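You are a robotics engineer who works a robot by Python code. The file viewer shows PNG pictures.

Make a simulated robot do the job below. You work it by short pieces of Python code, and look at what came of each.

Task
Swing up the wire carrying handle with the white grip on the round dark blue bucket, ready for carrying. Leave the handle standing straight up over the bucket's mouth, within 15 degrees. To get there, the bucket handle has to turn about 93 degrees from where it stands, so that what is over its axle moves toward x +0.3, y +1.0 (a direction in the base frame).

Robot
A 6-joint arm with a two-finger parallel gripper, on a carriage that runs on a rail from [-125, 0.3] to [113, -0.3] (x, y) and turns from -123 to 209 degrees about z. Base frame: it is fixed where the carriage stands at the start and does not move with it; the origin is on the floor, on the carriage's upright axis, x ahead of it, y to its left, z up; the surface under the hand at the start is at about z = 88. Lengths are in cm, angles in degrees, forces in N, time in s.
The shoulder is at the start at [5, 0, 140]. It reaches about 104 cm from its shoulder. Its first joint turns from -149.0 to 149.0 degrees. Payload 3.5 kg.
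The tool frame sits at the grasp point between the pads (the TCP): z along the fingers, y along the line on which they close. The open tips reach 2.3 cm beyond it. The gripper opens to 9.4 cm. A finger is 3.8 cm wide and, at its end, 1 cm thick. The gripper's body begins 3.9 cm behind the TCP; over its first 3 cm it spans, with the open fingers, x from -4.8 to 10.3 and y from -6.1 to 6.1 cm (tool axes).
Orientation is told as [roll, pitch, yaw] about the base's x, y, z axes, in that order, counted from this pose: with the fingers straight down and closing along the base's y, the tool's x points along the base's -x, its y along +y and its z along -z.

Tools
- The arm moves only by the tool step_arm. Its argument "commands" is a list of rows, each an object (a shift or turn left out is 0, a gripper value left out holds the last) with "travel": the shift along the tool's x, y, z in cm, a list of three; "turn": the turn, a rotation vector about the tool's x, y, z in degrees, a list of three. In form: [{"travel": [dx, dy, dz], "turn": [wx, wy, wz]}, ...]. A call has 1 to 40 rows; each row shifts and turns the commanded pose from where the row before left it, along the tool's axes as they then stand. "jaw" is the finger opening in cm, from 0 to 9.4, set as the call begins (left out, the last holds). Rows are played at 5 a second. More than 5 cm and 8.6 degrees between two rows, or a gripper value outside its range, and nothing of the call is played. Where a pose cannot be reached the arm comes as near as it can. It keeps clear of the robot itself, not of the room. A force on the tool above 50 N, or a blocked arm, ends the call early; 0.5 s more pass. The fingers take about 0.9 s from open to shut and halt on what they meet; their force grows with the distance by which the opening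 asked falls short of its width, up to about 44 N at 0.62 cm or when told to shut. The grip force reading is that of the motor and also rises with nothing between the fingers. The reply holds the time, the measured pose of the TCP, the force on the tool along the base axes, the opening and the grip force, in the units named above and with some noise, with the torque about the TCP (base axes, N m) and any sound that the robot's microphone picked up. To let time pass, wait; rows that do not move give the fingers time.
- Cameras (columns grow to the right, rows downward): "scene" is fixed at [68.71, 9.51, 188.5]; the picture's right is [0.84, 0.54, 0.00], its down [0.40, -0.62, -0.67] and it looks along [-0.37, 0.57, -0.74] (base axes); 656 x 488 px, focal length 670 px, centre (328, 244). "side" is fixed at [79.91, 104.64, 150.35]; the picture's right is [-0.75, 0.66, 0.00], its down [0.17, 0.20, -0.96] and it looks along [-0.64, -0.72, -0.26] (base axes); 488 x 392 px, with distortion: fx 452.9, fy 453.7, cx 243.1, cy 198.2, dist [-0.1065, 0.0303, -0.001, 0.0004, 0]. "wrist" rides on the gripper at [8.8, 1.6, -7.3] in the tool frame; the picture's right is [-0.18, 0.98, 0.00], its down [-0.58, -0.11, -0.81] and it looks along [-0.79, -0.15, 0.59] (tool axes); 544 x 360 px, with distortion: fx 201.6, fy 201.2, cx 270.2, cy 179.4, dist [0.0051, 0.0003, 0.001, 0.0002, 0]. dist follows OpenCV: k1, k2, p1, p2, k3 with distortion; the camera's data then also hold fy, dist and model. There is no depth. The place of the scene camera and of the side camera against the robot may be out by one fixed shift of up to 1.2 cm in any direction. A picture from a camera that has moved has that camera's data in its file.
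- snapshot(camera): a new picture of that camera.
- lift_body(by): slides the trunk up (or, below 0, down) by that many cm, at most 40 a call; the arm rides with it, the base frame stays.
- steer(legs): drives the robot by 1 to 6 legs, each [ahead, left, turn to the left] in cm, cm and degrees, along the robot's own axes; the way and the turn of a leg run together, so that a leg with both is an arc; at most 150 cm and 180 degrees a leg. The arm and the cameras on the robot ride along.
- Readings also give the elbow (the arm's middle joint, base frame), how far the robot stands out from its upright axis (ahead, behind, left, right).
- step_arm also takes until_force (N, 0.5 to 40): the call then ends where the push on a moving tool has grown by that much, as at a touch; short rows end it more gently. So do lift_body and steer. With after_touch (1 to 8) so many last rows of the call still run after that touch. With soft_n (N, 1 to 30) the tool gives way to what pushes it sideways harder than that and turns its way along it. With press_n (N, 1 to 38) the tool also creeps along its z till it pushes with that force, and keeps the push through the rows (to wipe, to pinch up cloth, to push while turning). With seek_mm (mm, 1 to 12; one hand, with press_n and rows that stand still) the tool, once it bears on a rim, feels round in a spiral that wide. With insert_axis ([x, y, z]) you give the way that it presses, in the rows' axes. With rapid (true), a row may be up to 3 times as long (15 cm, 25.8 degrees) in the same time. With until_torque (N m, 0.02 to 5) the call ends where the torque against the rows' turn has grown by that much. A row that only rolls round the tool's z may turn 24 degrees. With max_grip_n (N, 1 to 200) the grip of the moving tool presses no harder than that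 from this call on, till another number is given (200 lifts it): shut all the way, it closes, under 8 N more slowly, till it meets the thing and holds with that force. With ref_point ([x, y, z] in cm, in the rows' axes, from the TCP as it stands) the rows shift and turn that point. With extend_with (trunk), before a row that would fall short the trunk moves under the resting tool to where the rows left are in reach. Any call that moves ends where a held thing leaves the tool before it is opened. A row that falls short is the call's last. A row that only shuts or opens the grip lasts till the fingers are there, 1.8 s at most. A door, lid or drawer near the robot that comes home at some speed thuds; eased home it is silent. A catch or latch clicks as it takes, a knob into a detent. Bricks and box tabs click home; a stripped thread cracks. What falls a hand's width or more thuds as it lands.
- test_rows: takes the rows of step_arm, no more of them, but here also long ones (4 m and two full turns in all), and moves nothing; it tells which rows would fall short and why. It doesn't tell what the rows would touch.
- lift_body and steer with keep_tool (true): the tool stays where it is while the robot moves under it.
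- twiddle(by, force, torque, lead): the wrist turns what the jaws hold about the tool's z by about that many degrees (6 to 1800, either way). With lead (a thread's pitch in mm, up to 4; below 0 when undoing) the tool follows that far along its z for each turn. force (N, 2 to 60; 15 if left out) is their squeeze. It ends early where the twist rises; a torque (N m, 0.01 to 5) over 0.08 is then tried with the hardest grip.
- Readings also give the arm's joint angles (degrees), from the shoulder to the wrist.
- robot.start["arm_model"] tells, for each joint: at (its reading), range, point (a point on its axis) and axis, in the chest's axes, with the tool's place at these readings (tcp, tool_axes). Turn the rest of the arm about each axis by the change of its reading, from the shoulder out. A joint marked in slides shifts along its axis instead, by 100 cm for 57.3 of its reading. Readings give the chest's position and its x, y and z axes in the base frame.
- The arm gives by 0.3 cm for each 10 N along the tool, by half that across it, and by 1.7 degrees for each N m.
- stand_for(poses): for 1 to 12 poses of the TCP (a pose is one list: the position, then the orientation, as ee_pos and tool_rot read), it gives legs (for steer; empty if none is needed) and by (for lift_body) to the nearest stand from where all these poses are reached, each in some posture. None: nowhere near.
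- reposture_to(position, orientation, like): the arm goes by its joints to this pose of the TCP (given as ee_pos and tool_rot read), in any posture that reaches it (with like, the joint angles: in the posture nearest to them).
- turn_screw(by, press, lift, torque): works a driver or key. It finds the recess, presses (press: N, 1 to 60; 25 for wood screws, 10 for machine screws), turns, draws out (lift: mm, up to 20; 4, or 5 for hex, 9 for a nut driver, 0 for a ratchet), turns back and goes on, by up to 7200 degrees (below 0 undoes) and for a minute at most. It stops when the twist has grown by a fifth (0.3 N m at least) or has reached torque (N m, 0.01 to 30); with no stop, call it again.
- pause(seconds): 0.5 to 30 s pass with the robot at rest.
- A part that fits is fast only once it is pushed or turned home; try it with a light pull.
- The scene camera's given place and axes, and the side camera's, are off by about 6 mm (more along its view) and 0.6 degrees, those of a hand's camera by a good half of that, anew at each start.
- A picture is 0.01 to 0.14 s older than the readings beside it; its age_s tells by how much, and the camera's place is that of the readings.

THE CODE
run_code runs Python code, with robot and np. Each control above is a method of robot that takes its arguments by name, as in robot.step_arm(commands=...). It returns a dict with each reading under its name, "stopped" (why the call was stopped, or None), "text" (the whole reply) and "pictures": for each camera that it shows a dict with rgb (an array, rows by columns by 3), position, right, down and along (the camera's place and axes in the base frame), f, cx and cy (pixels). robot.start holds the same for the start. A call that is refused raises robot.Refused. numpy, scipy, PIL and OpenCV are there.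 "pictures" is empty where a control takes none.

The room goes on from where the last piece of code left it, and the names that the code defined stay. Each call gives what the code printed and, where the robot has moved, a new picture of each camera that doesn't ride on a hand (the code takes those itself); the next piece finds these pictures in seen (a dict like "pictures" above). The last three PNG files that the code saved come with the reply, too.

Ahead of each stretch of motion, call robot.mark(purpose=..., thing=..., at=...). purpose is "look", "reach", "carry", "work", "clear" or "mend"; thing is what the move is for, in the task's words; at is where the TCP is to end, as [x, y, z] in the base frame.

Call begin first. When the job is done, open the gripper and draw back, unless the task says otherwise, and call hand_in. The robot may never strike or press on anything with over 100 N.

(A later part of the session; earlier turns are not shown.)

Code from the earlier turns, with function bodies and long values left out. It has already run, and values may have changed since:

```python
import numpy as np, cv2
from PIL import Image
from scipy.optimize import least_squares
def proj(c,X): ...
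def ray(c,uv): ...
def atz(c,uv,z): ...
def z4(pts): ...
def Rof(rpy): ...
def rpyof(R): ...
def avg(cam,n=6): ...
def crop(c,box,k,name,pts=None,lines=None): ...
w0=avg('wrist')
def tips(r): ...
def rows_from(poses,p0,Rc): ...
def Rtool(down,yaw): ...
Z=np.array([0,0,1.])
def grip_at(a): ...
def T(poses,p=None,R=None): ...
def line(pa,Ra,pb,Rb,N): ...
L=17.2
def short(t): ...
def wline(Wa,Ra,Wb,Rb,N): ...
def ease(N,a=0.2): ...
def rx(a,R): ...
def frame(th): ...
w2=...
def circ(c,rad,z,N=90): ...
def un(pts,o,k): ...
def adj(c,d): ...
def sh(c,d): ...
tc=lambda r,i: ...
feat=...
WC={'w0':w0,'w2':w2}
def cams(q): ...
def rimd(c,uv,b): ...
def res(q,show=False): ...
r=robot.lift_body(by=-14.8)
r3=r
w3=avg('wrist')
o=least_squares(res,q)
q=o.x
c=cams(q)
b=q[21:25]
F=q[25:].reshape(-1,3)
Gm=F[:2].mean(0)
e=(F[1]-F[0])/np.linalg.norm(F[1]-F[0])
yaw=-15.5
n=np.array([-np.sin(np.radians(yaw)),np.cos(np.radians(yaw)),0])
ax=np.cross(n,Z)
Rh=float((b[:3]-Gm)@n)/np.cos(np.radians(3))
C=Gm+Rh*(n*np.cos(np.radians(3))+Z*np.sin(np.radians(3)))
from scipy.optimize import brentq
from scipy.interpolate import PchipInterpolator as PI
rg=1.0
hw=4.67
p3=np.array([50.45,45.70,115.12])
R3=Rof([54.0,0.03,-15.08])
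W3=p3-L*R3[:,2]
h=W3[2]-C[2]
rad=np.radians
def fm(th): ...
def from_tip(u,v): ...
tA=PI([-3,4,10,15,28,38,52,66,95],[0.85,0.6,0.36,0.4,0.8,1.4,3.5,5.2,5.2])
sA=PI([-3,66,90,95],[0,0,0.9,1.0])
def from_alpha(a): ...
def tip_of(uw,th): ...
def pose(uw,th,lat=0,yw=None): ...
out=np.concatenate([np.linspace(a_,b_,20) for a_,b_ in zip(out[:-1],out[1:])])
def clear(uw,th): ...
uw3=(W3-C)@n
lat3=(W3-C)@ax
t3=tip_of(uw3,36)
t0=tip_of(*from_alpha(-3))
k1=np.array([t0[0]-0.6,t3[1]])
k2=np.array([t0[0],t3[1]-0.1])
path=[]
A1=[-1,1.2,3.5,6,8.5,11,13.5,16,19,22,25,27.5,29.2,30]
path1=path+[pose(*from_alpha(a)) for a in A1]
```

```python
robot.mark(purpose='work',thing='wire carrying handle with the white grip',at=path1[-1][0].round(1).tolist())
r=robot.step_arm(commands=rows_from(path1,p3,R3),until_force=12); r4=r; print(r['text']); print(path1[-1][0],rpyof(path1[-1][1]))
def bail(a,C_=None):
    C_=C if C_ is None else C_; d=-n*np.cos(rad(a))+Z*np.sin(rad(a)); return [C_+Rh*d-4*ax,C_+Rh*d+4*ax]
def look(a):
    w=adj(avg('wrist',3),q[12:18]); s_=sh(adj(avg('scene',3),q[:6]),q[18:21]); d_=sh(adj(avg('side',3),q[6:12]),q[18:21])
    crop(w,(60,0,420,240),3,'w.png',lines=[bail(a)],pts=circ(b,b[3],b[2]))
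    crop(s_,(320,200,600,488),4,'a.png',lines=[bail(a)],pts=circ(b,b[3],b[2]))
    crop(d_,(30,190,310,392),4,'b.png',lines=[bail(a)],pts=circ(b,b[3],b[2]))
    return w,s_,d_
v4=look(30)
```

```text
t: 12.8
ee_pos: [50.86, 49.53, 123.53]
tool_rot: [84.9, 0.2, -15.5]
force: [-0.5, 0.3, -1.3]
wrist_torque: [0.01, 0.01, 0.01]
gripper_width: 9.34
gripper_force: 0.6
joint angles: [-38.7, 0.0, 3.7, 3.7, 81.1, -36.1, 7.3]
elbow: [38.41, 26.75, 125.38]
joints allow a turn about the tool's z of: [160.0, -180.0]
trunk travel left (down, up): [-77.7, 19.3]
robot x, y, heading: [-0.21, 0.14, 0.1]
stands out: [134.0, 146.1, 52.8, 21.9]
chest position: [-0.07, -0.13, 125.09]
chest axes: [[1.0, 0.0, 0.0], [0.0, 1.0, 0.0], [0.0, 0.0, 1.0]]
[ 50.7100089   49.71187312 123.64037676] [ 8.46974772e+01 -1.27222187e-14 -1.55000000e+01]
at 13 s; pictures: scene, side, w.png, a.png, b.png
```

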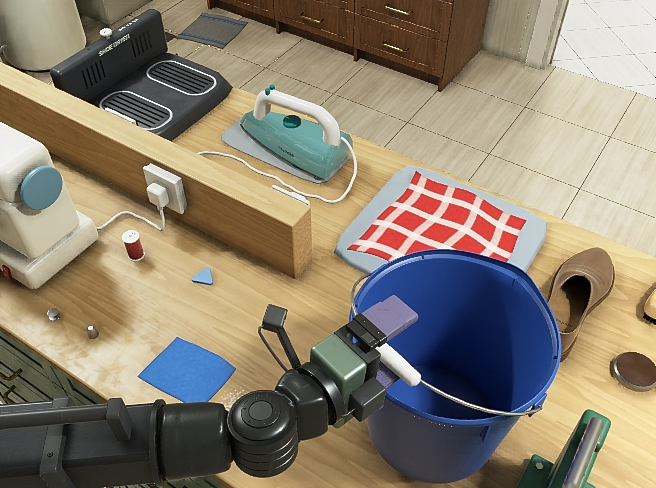

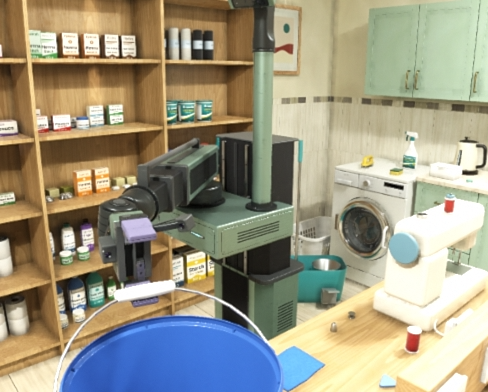

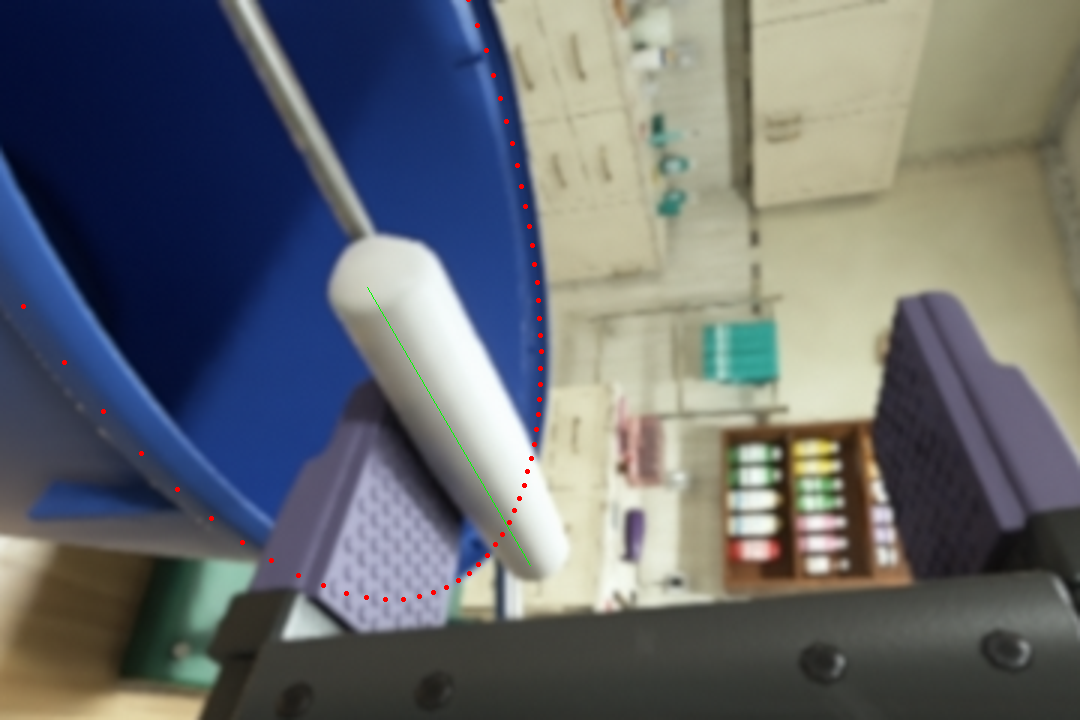

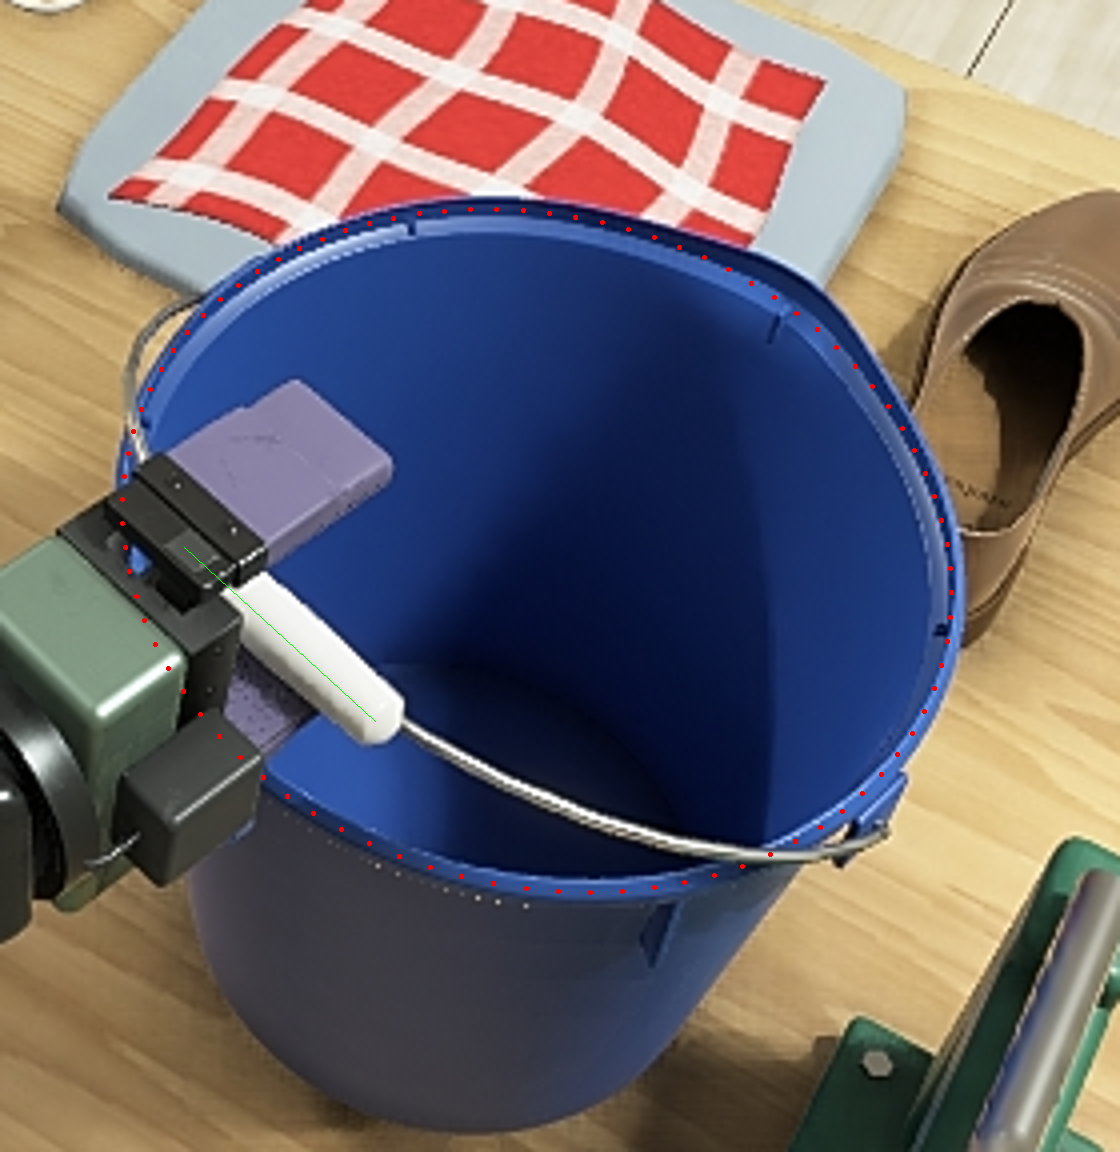

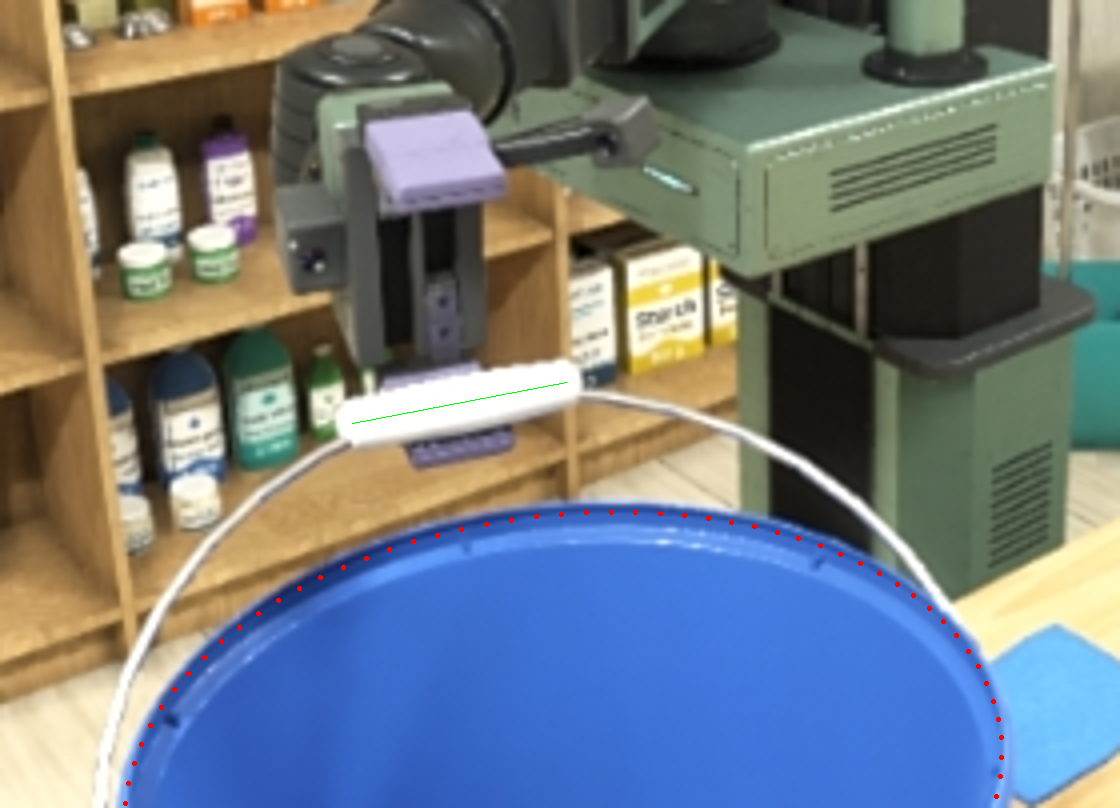

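```python
path2=[pose(*from_alpha(30+60*t)) for t in ease(22,0.18)]
rows=rows_from(path2,*path1[-1])
t=robot.test_rows(commands=rows)['text']; print(t)
if t.startswith('every'):
    robot.mark(purpose='work',thing='wire carrying handle with the white grip',at=path2[-1][0].round(1).tolist())
    r=robot.step_arm(commands=rows); r5=r; print(r['text']); print(path2[-1][0],rpyof(path2[-1][1]))
    v5=look(90)
```

```text
every row is in reach
t: 17.7
ee_pos: [54.99, 64.54, 130.67]
tool_rot: [108.6, 0.2, -15.4]
force: [0.4, -0.3, -0.1]
wrist_torque: [0.0, 0.02, -0.01]
gripper_width: 9.34
gripper_force: 0.0
joint angles: [-47.0, 0.0, 7.7, 7.7, 126.1, -32.8, -31.3]
elbow: [43.74, 41.63, 125.08]
joints allow a turn about the tool's z of: [200.0, -140.0]
trunk travel left (down, up): [-77.7, 19.3]
robot x, y, heading: [-0.21, 0.14, 0.1]
stands out: [134.0, 146.1, 68.8, 21.9]
chest position: [-0.07, -0.13, 125.08]
chest axes: [[1.0, 0.0, 0.0], [0.0, 1.0, 0.0], [0.0, 0.0, 1.0]]
[ 54.82978856  64.56731864 130.58170265] [108.12861052   0.         -15.5       ]
at 18 s; pictures: scene, side, w.png, a.png, b.png
```

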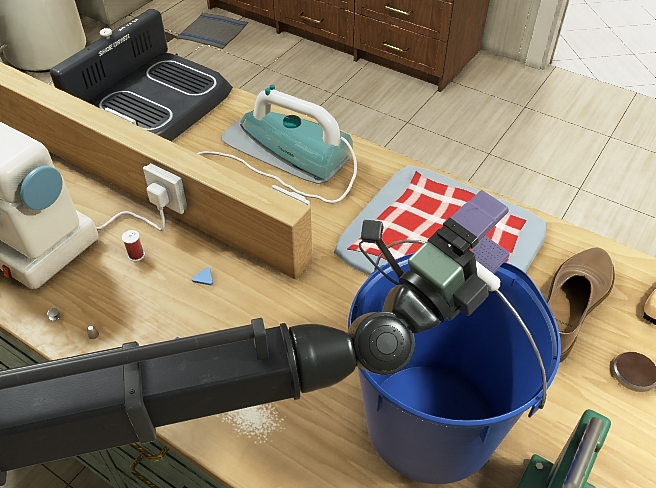

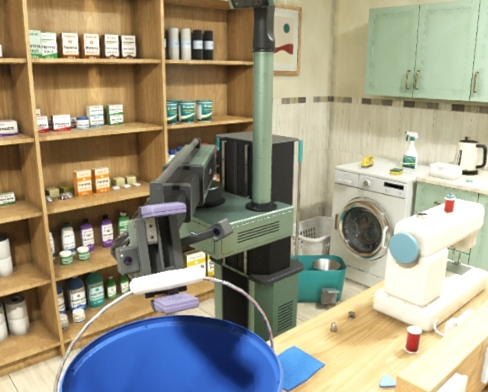

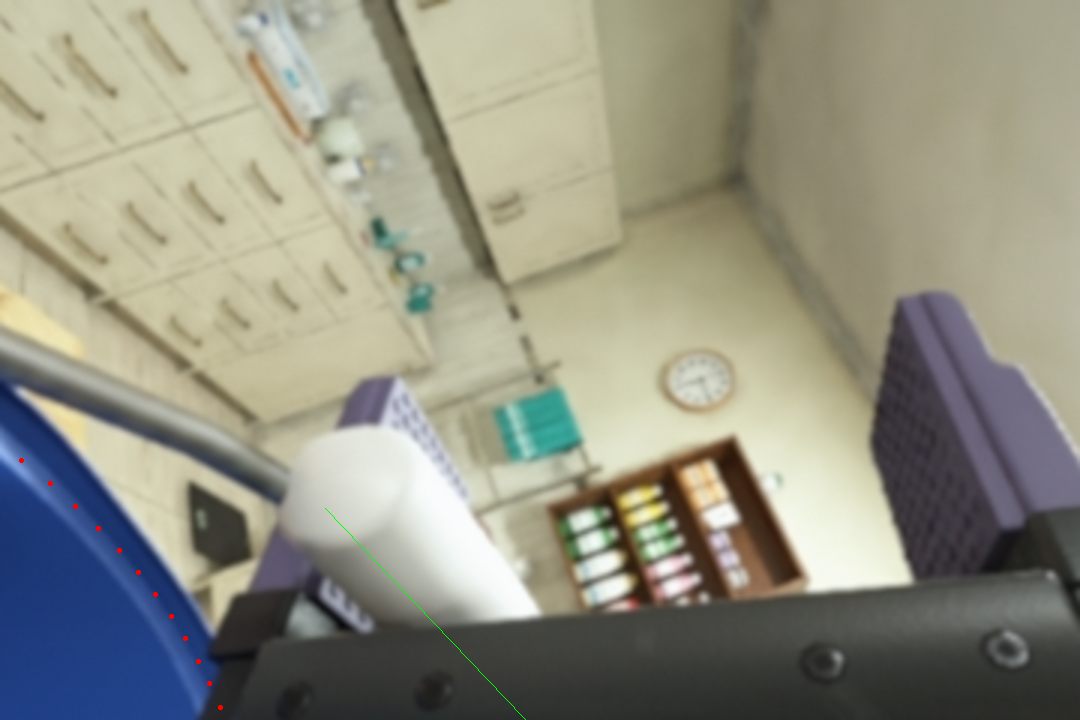

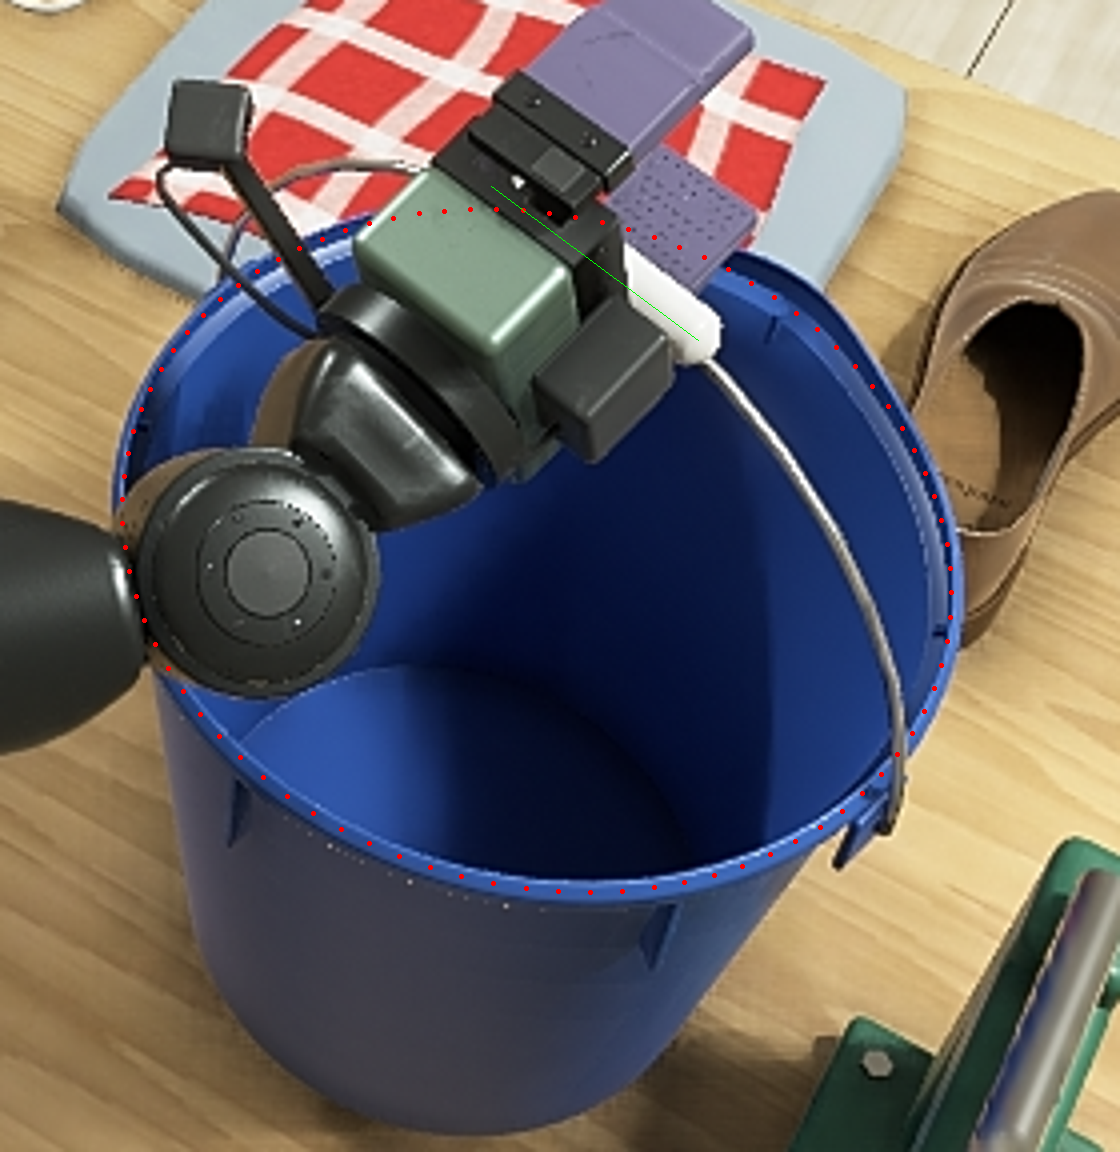

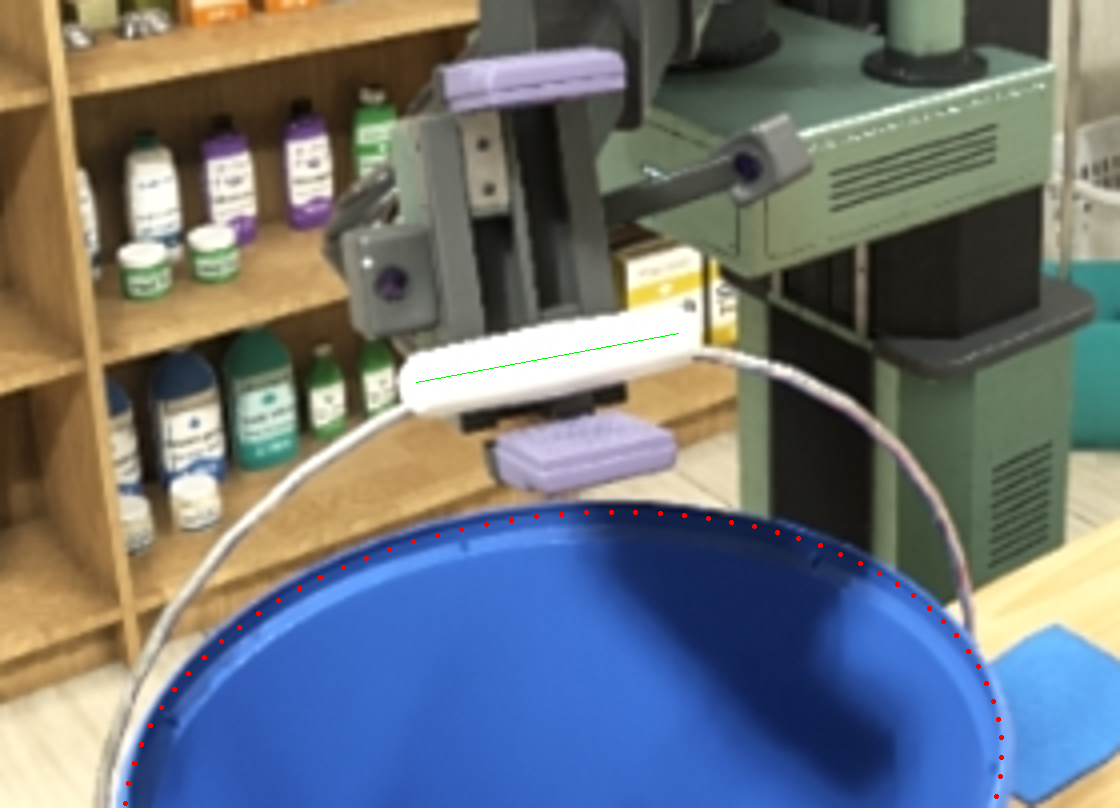

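```python
uwE,thE=from_alpha(90)
path3=[pose(uwE-19*t,thE*(1-t)**2.5) for t in np.minimum(ease(14,0.3),1)]
rows=rows_from(path3,*path2[-1])
t=robot.test_rows(commands=rows)['text']; print(t)
if t.startswith('every'):
    robot.mark(purpose='clear',thing='wire carrying handle with the white grip',at=path3[-1][0].round(1).tolist())
    r=robot.step_arm(commands=rows); r6=r; print(r['text'])
    v6=look(90)
```

```text
every row is in reach
t: 20.8
ee_pos: [50.21, 47.3, 125.22]
tool_rot: [90.1, 0.2, -15.7]
force: [-0.4, -0.2, 0.1]
wrist_torque: [0.01, 0.0, 0.02]
gripper_width: 9.34
gripper_force: 0.1
joint angles: [-37.1, 0.0, 3.1, 3.1, 90.3, -37.2, 0.1]
elbow: [37.68, 24.81, 125.34]
joints allow a turn about the tool's z of: [170.0, -170.0]
trunk travel left (down, up): [-77.7, 19.3]
robot x, y, heading: [-0.21, 0.14, 0.1]
stands out: [134.0, 146.1, 50.0, 21.9]
chest position: [-0.07, -0.13, 125.12]
chest axes: [[1.0, 0.0, 0.0], [0.0, 1.0, 0.0], [0.0, 0.0, 1.0]]
at 21 s; pictures: scene, side, w.png, a.png, b.png
```

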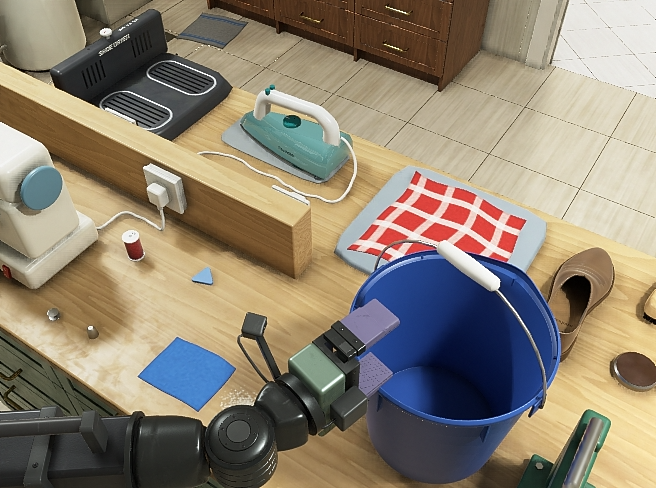

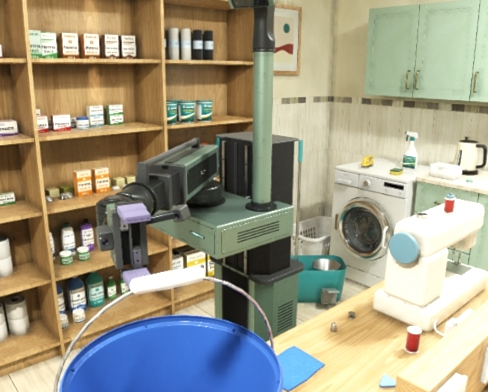

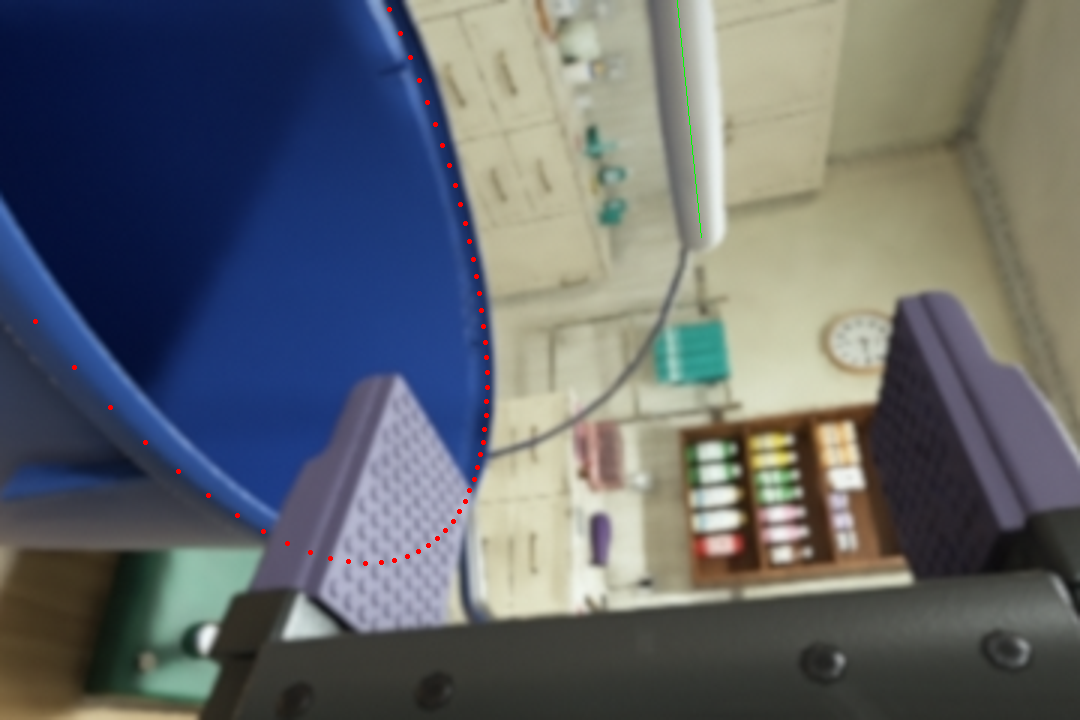

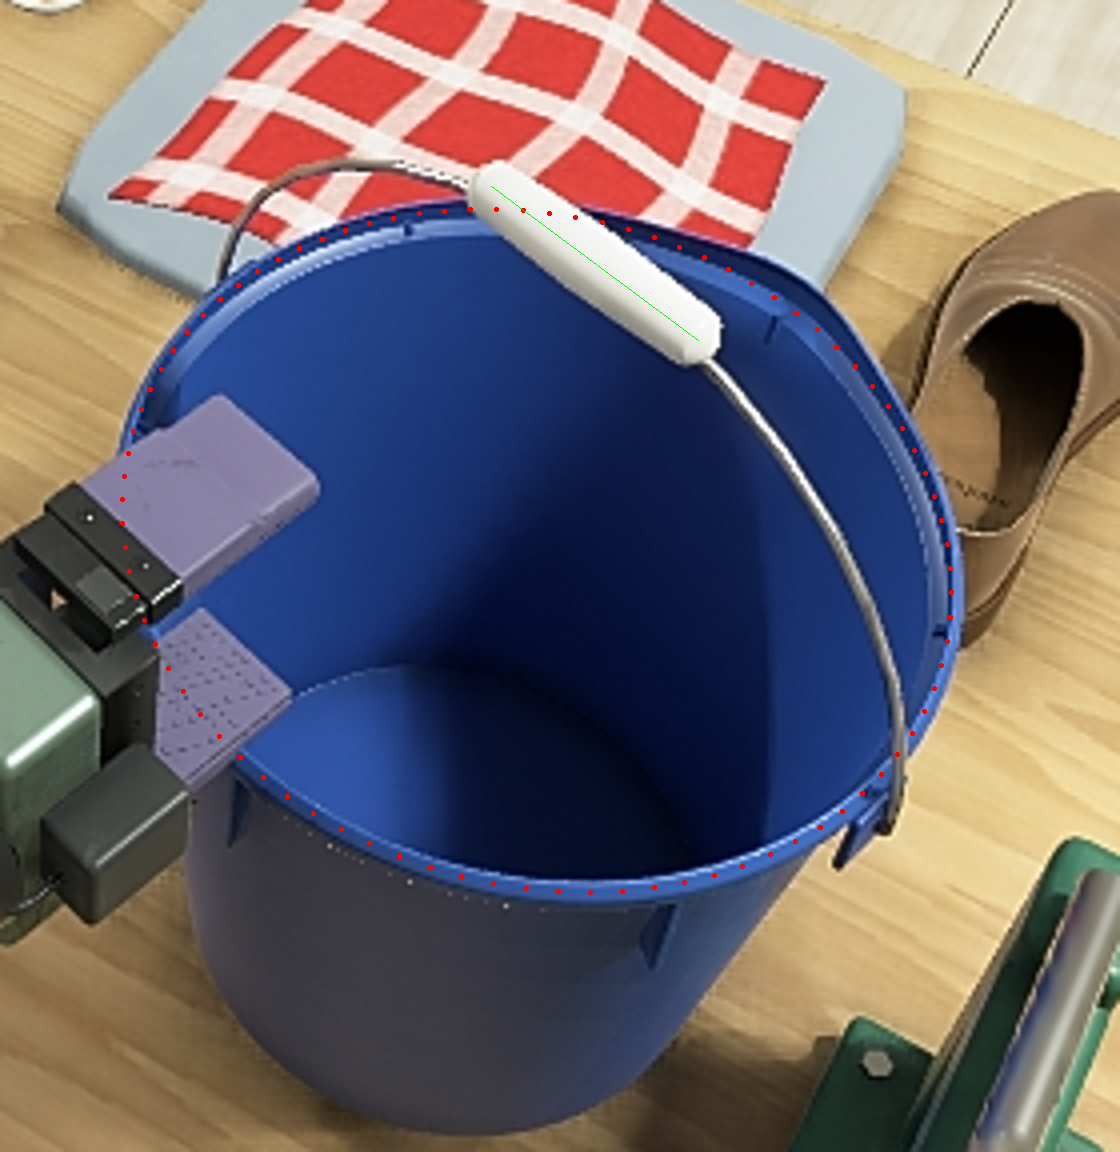

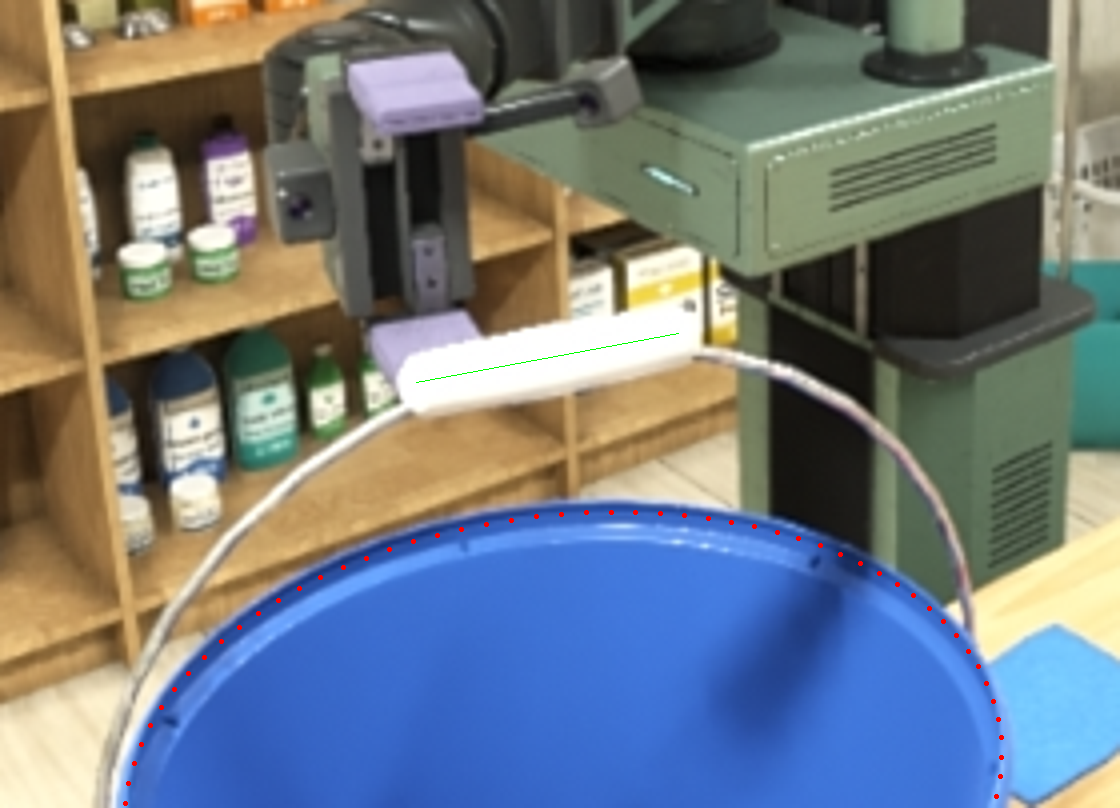

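```python
def tri(obs): return least_squares(lambda X_:np.concatenate([proj(c_,X_)[0]-uv for c_,uv in obs]),C+14*Z).x
a_=un([(494,186),(698,339)],(320,200),4); b_=un([(688,331),(416,383)],(30,190),4)
g=np.mean([tri([(v6[1],u),(v6[2],v)]) for u,v in zip(a_,b_)],0)
print('grip',g.round(2),'lean from upright',np.degrees(np.arctan2((g-C)@n,(g-C)[2])).round(1))
robot.pause(seconds=2)
s7=avg('scene',3)
A=cv2.cvtColor(v6[1]['rgb'],cv2.COLOR_RGB2GRAY)[258:300,455:510]; B=cv2.cvtColor(s7['rgb'],cv2.COLOR_RGB2GRAY)[248:310,445:520]
m=cv2.minMaxLoc(cv2.matchTemplate(B,A,cv2.TM_CCOEFF_NORMED)); print('shift px',np.array(m[3])-10,m[1])
```

```text
grip [ 54.28  62.83 127.07] lean from upright 0.3
shift px [0 0] 0.9999642372131348
at 23 s; pictures: scene, side
```

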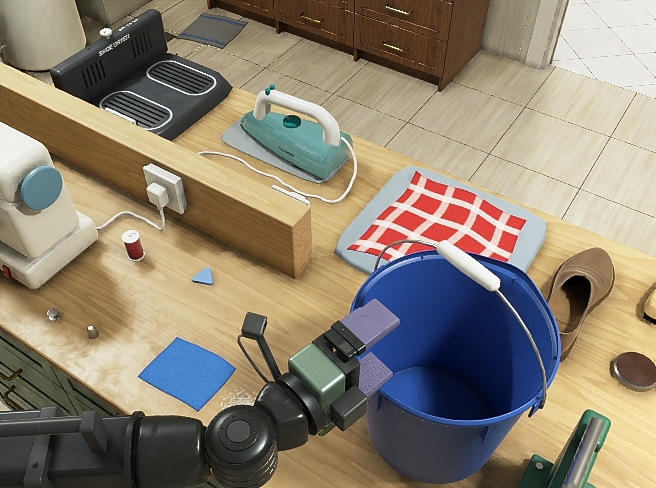

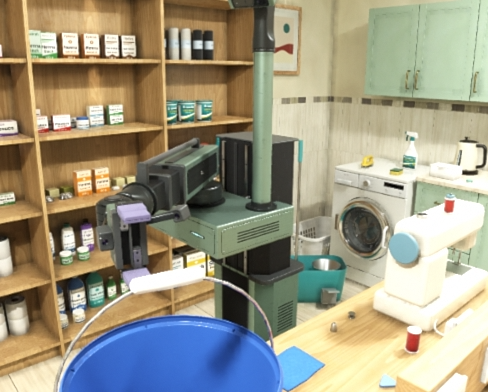

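Request:
hand_in()

```text
Handed in.
```

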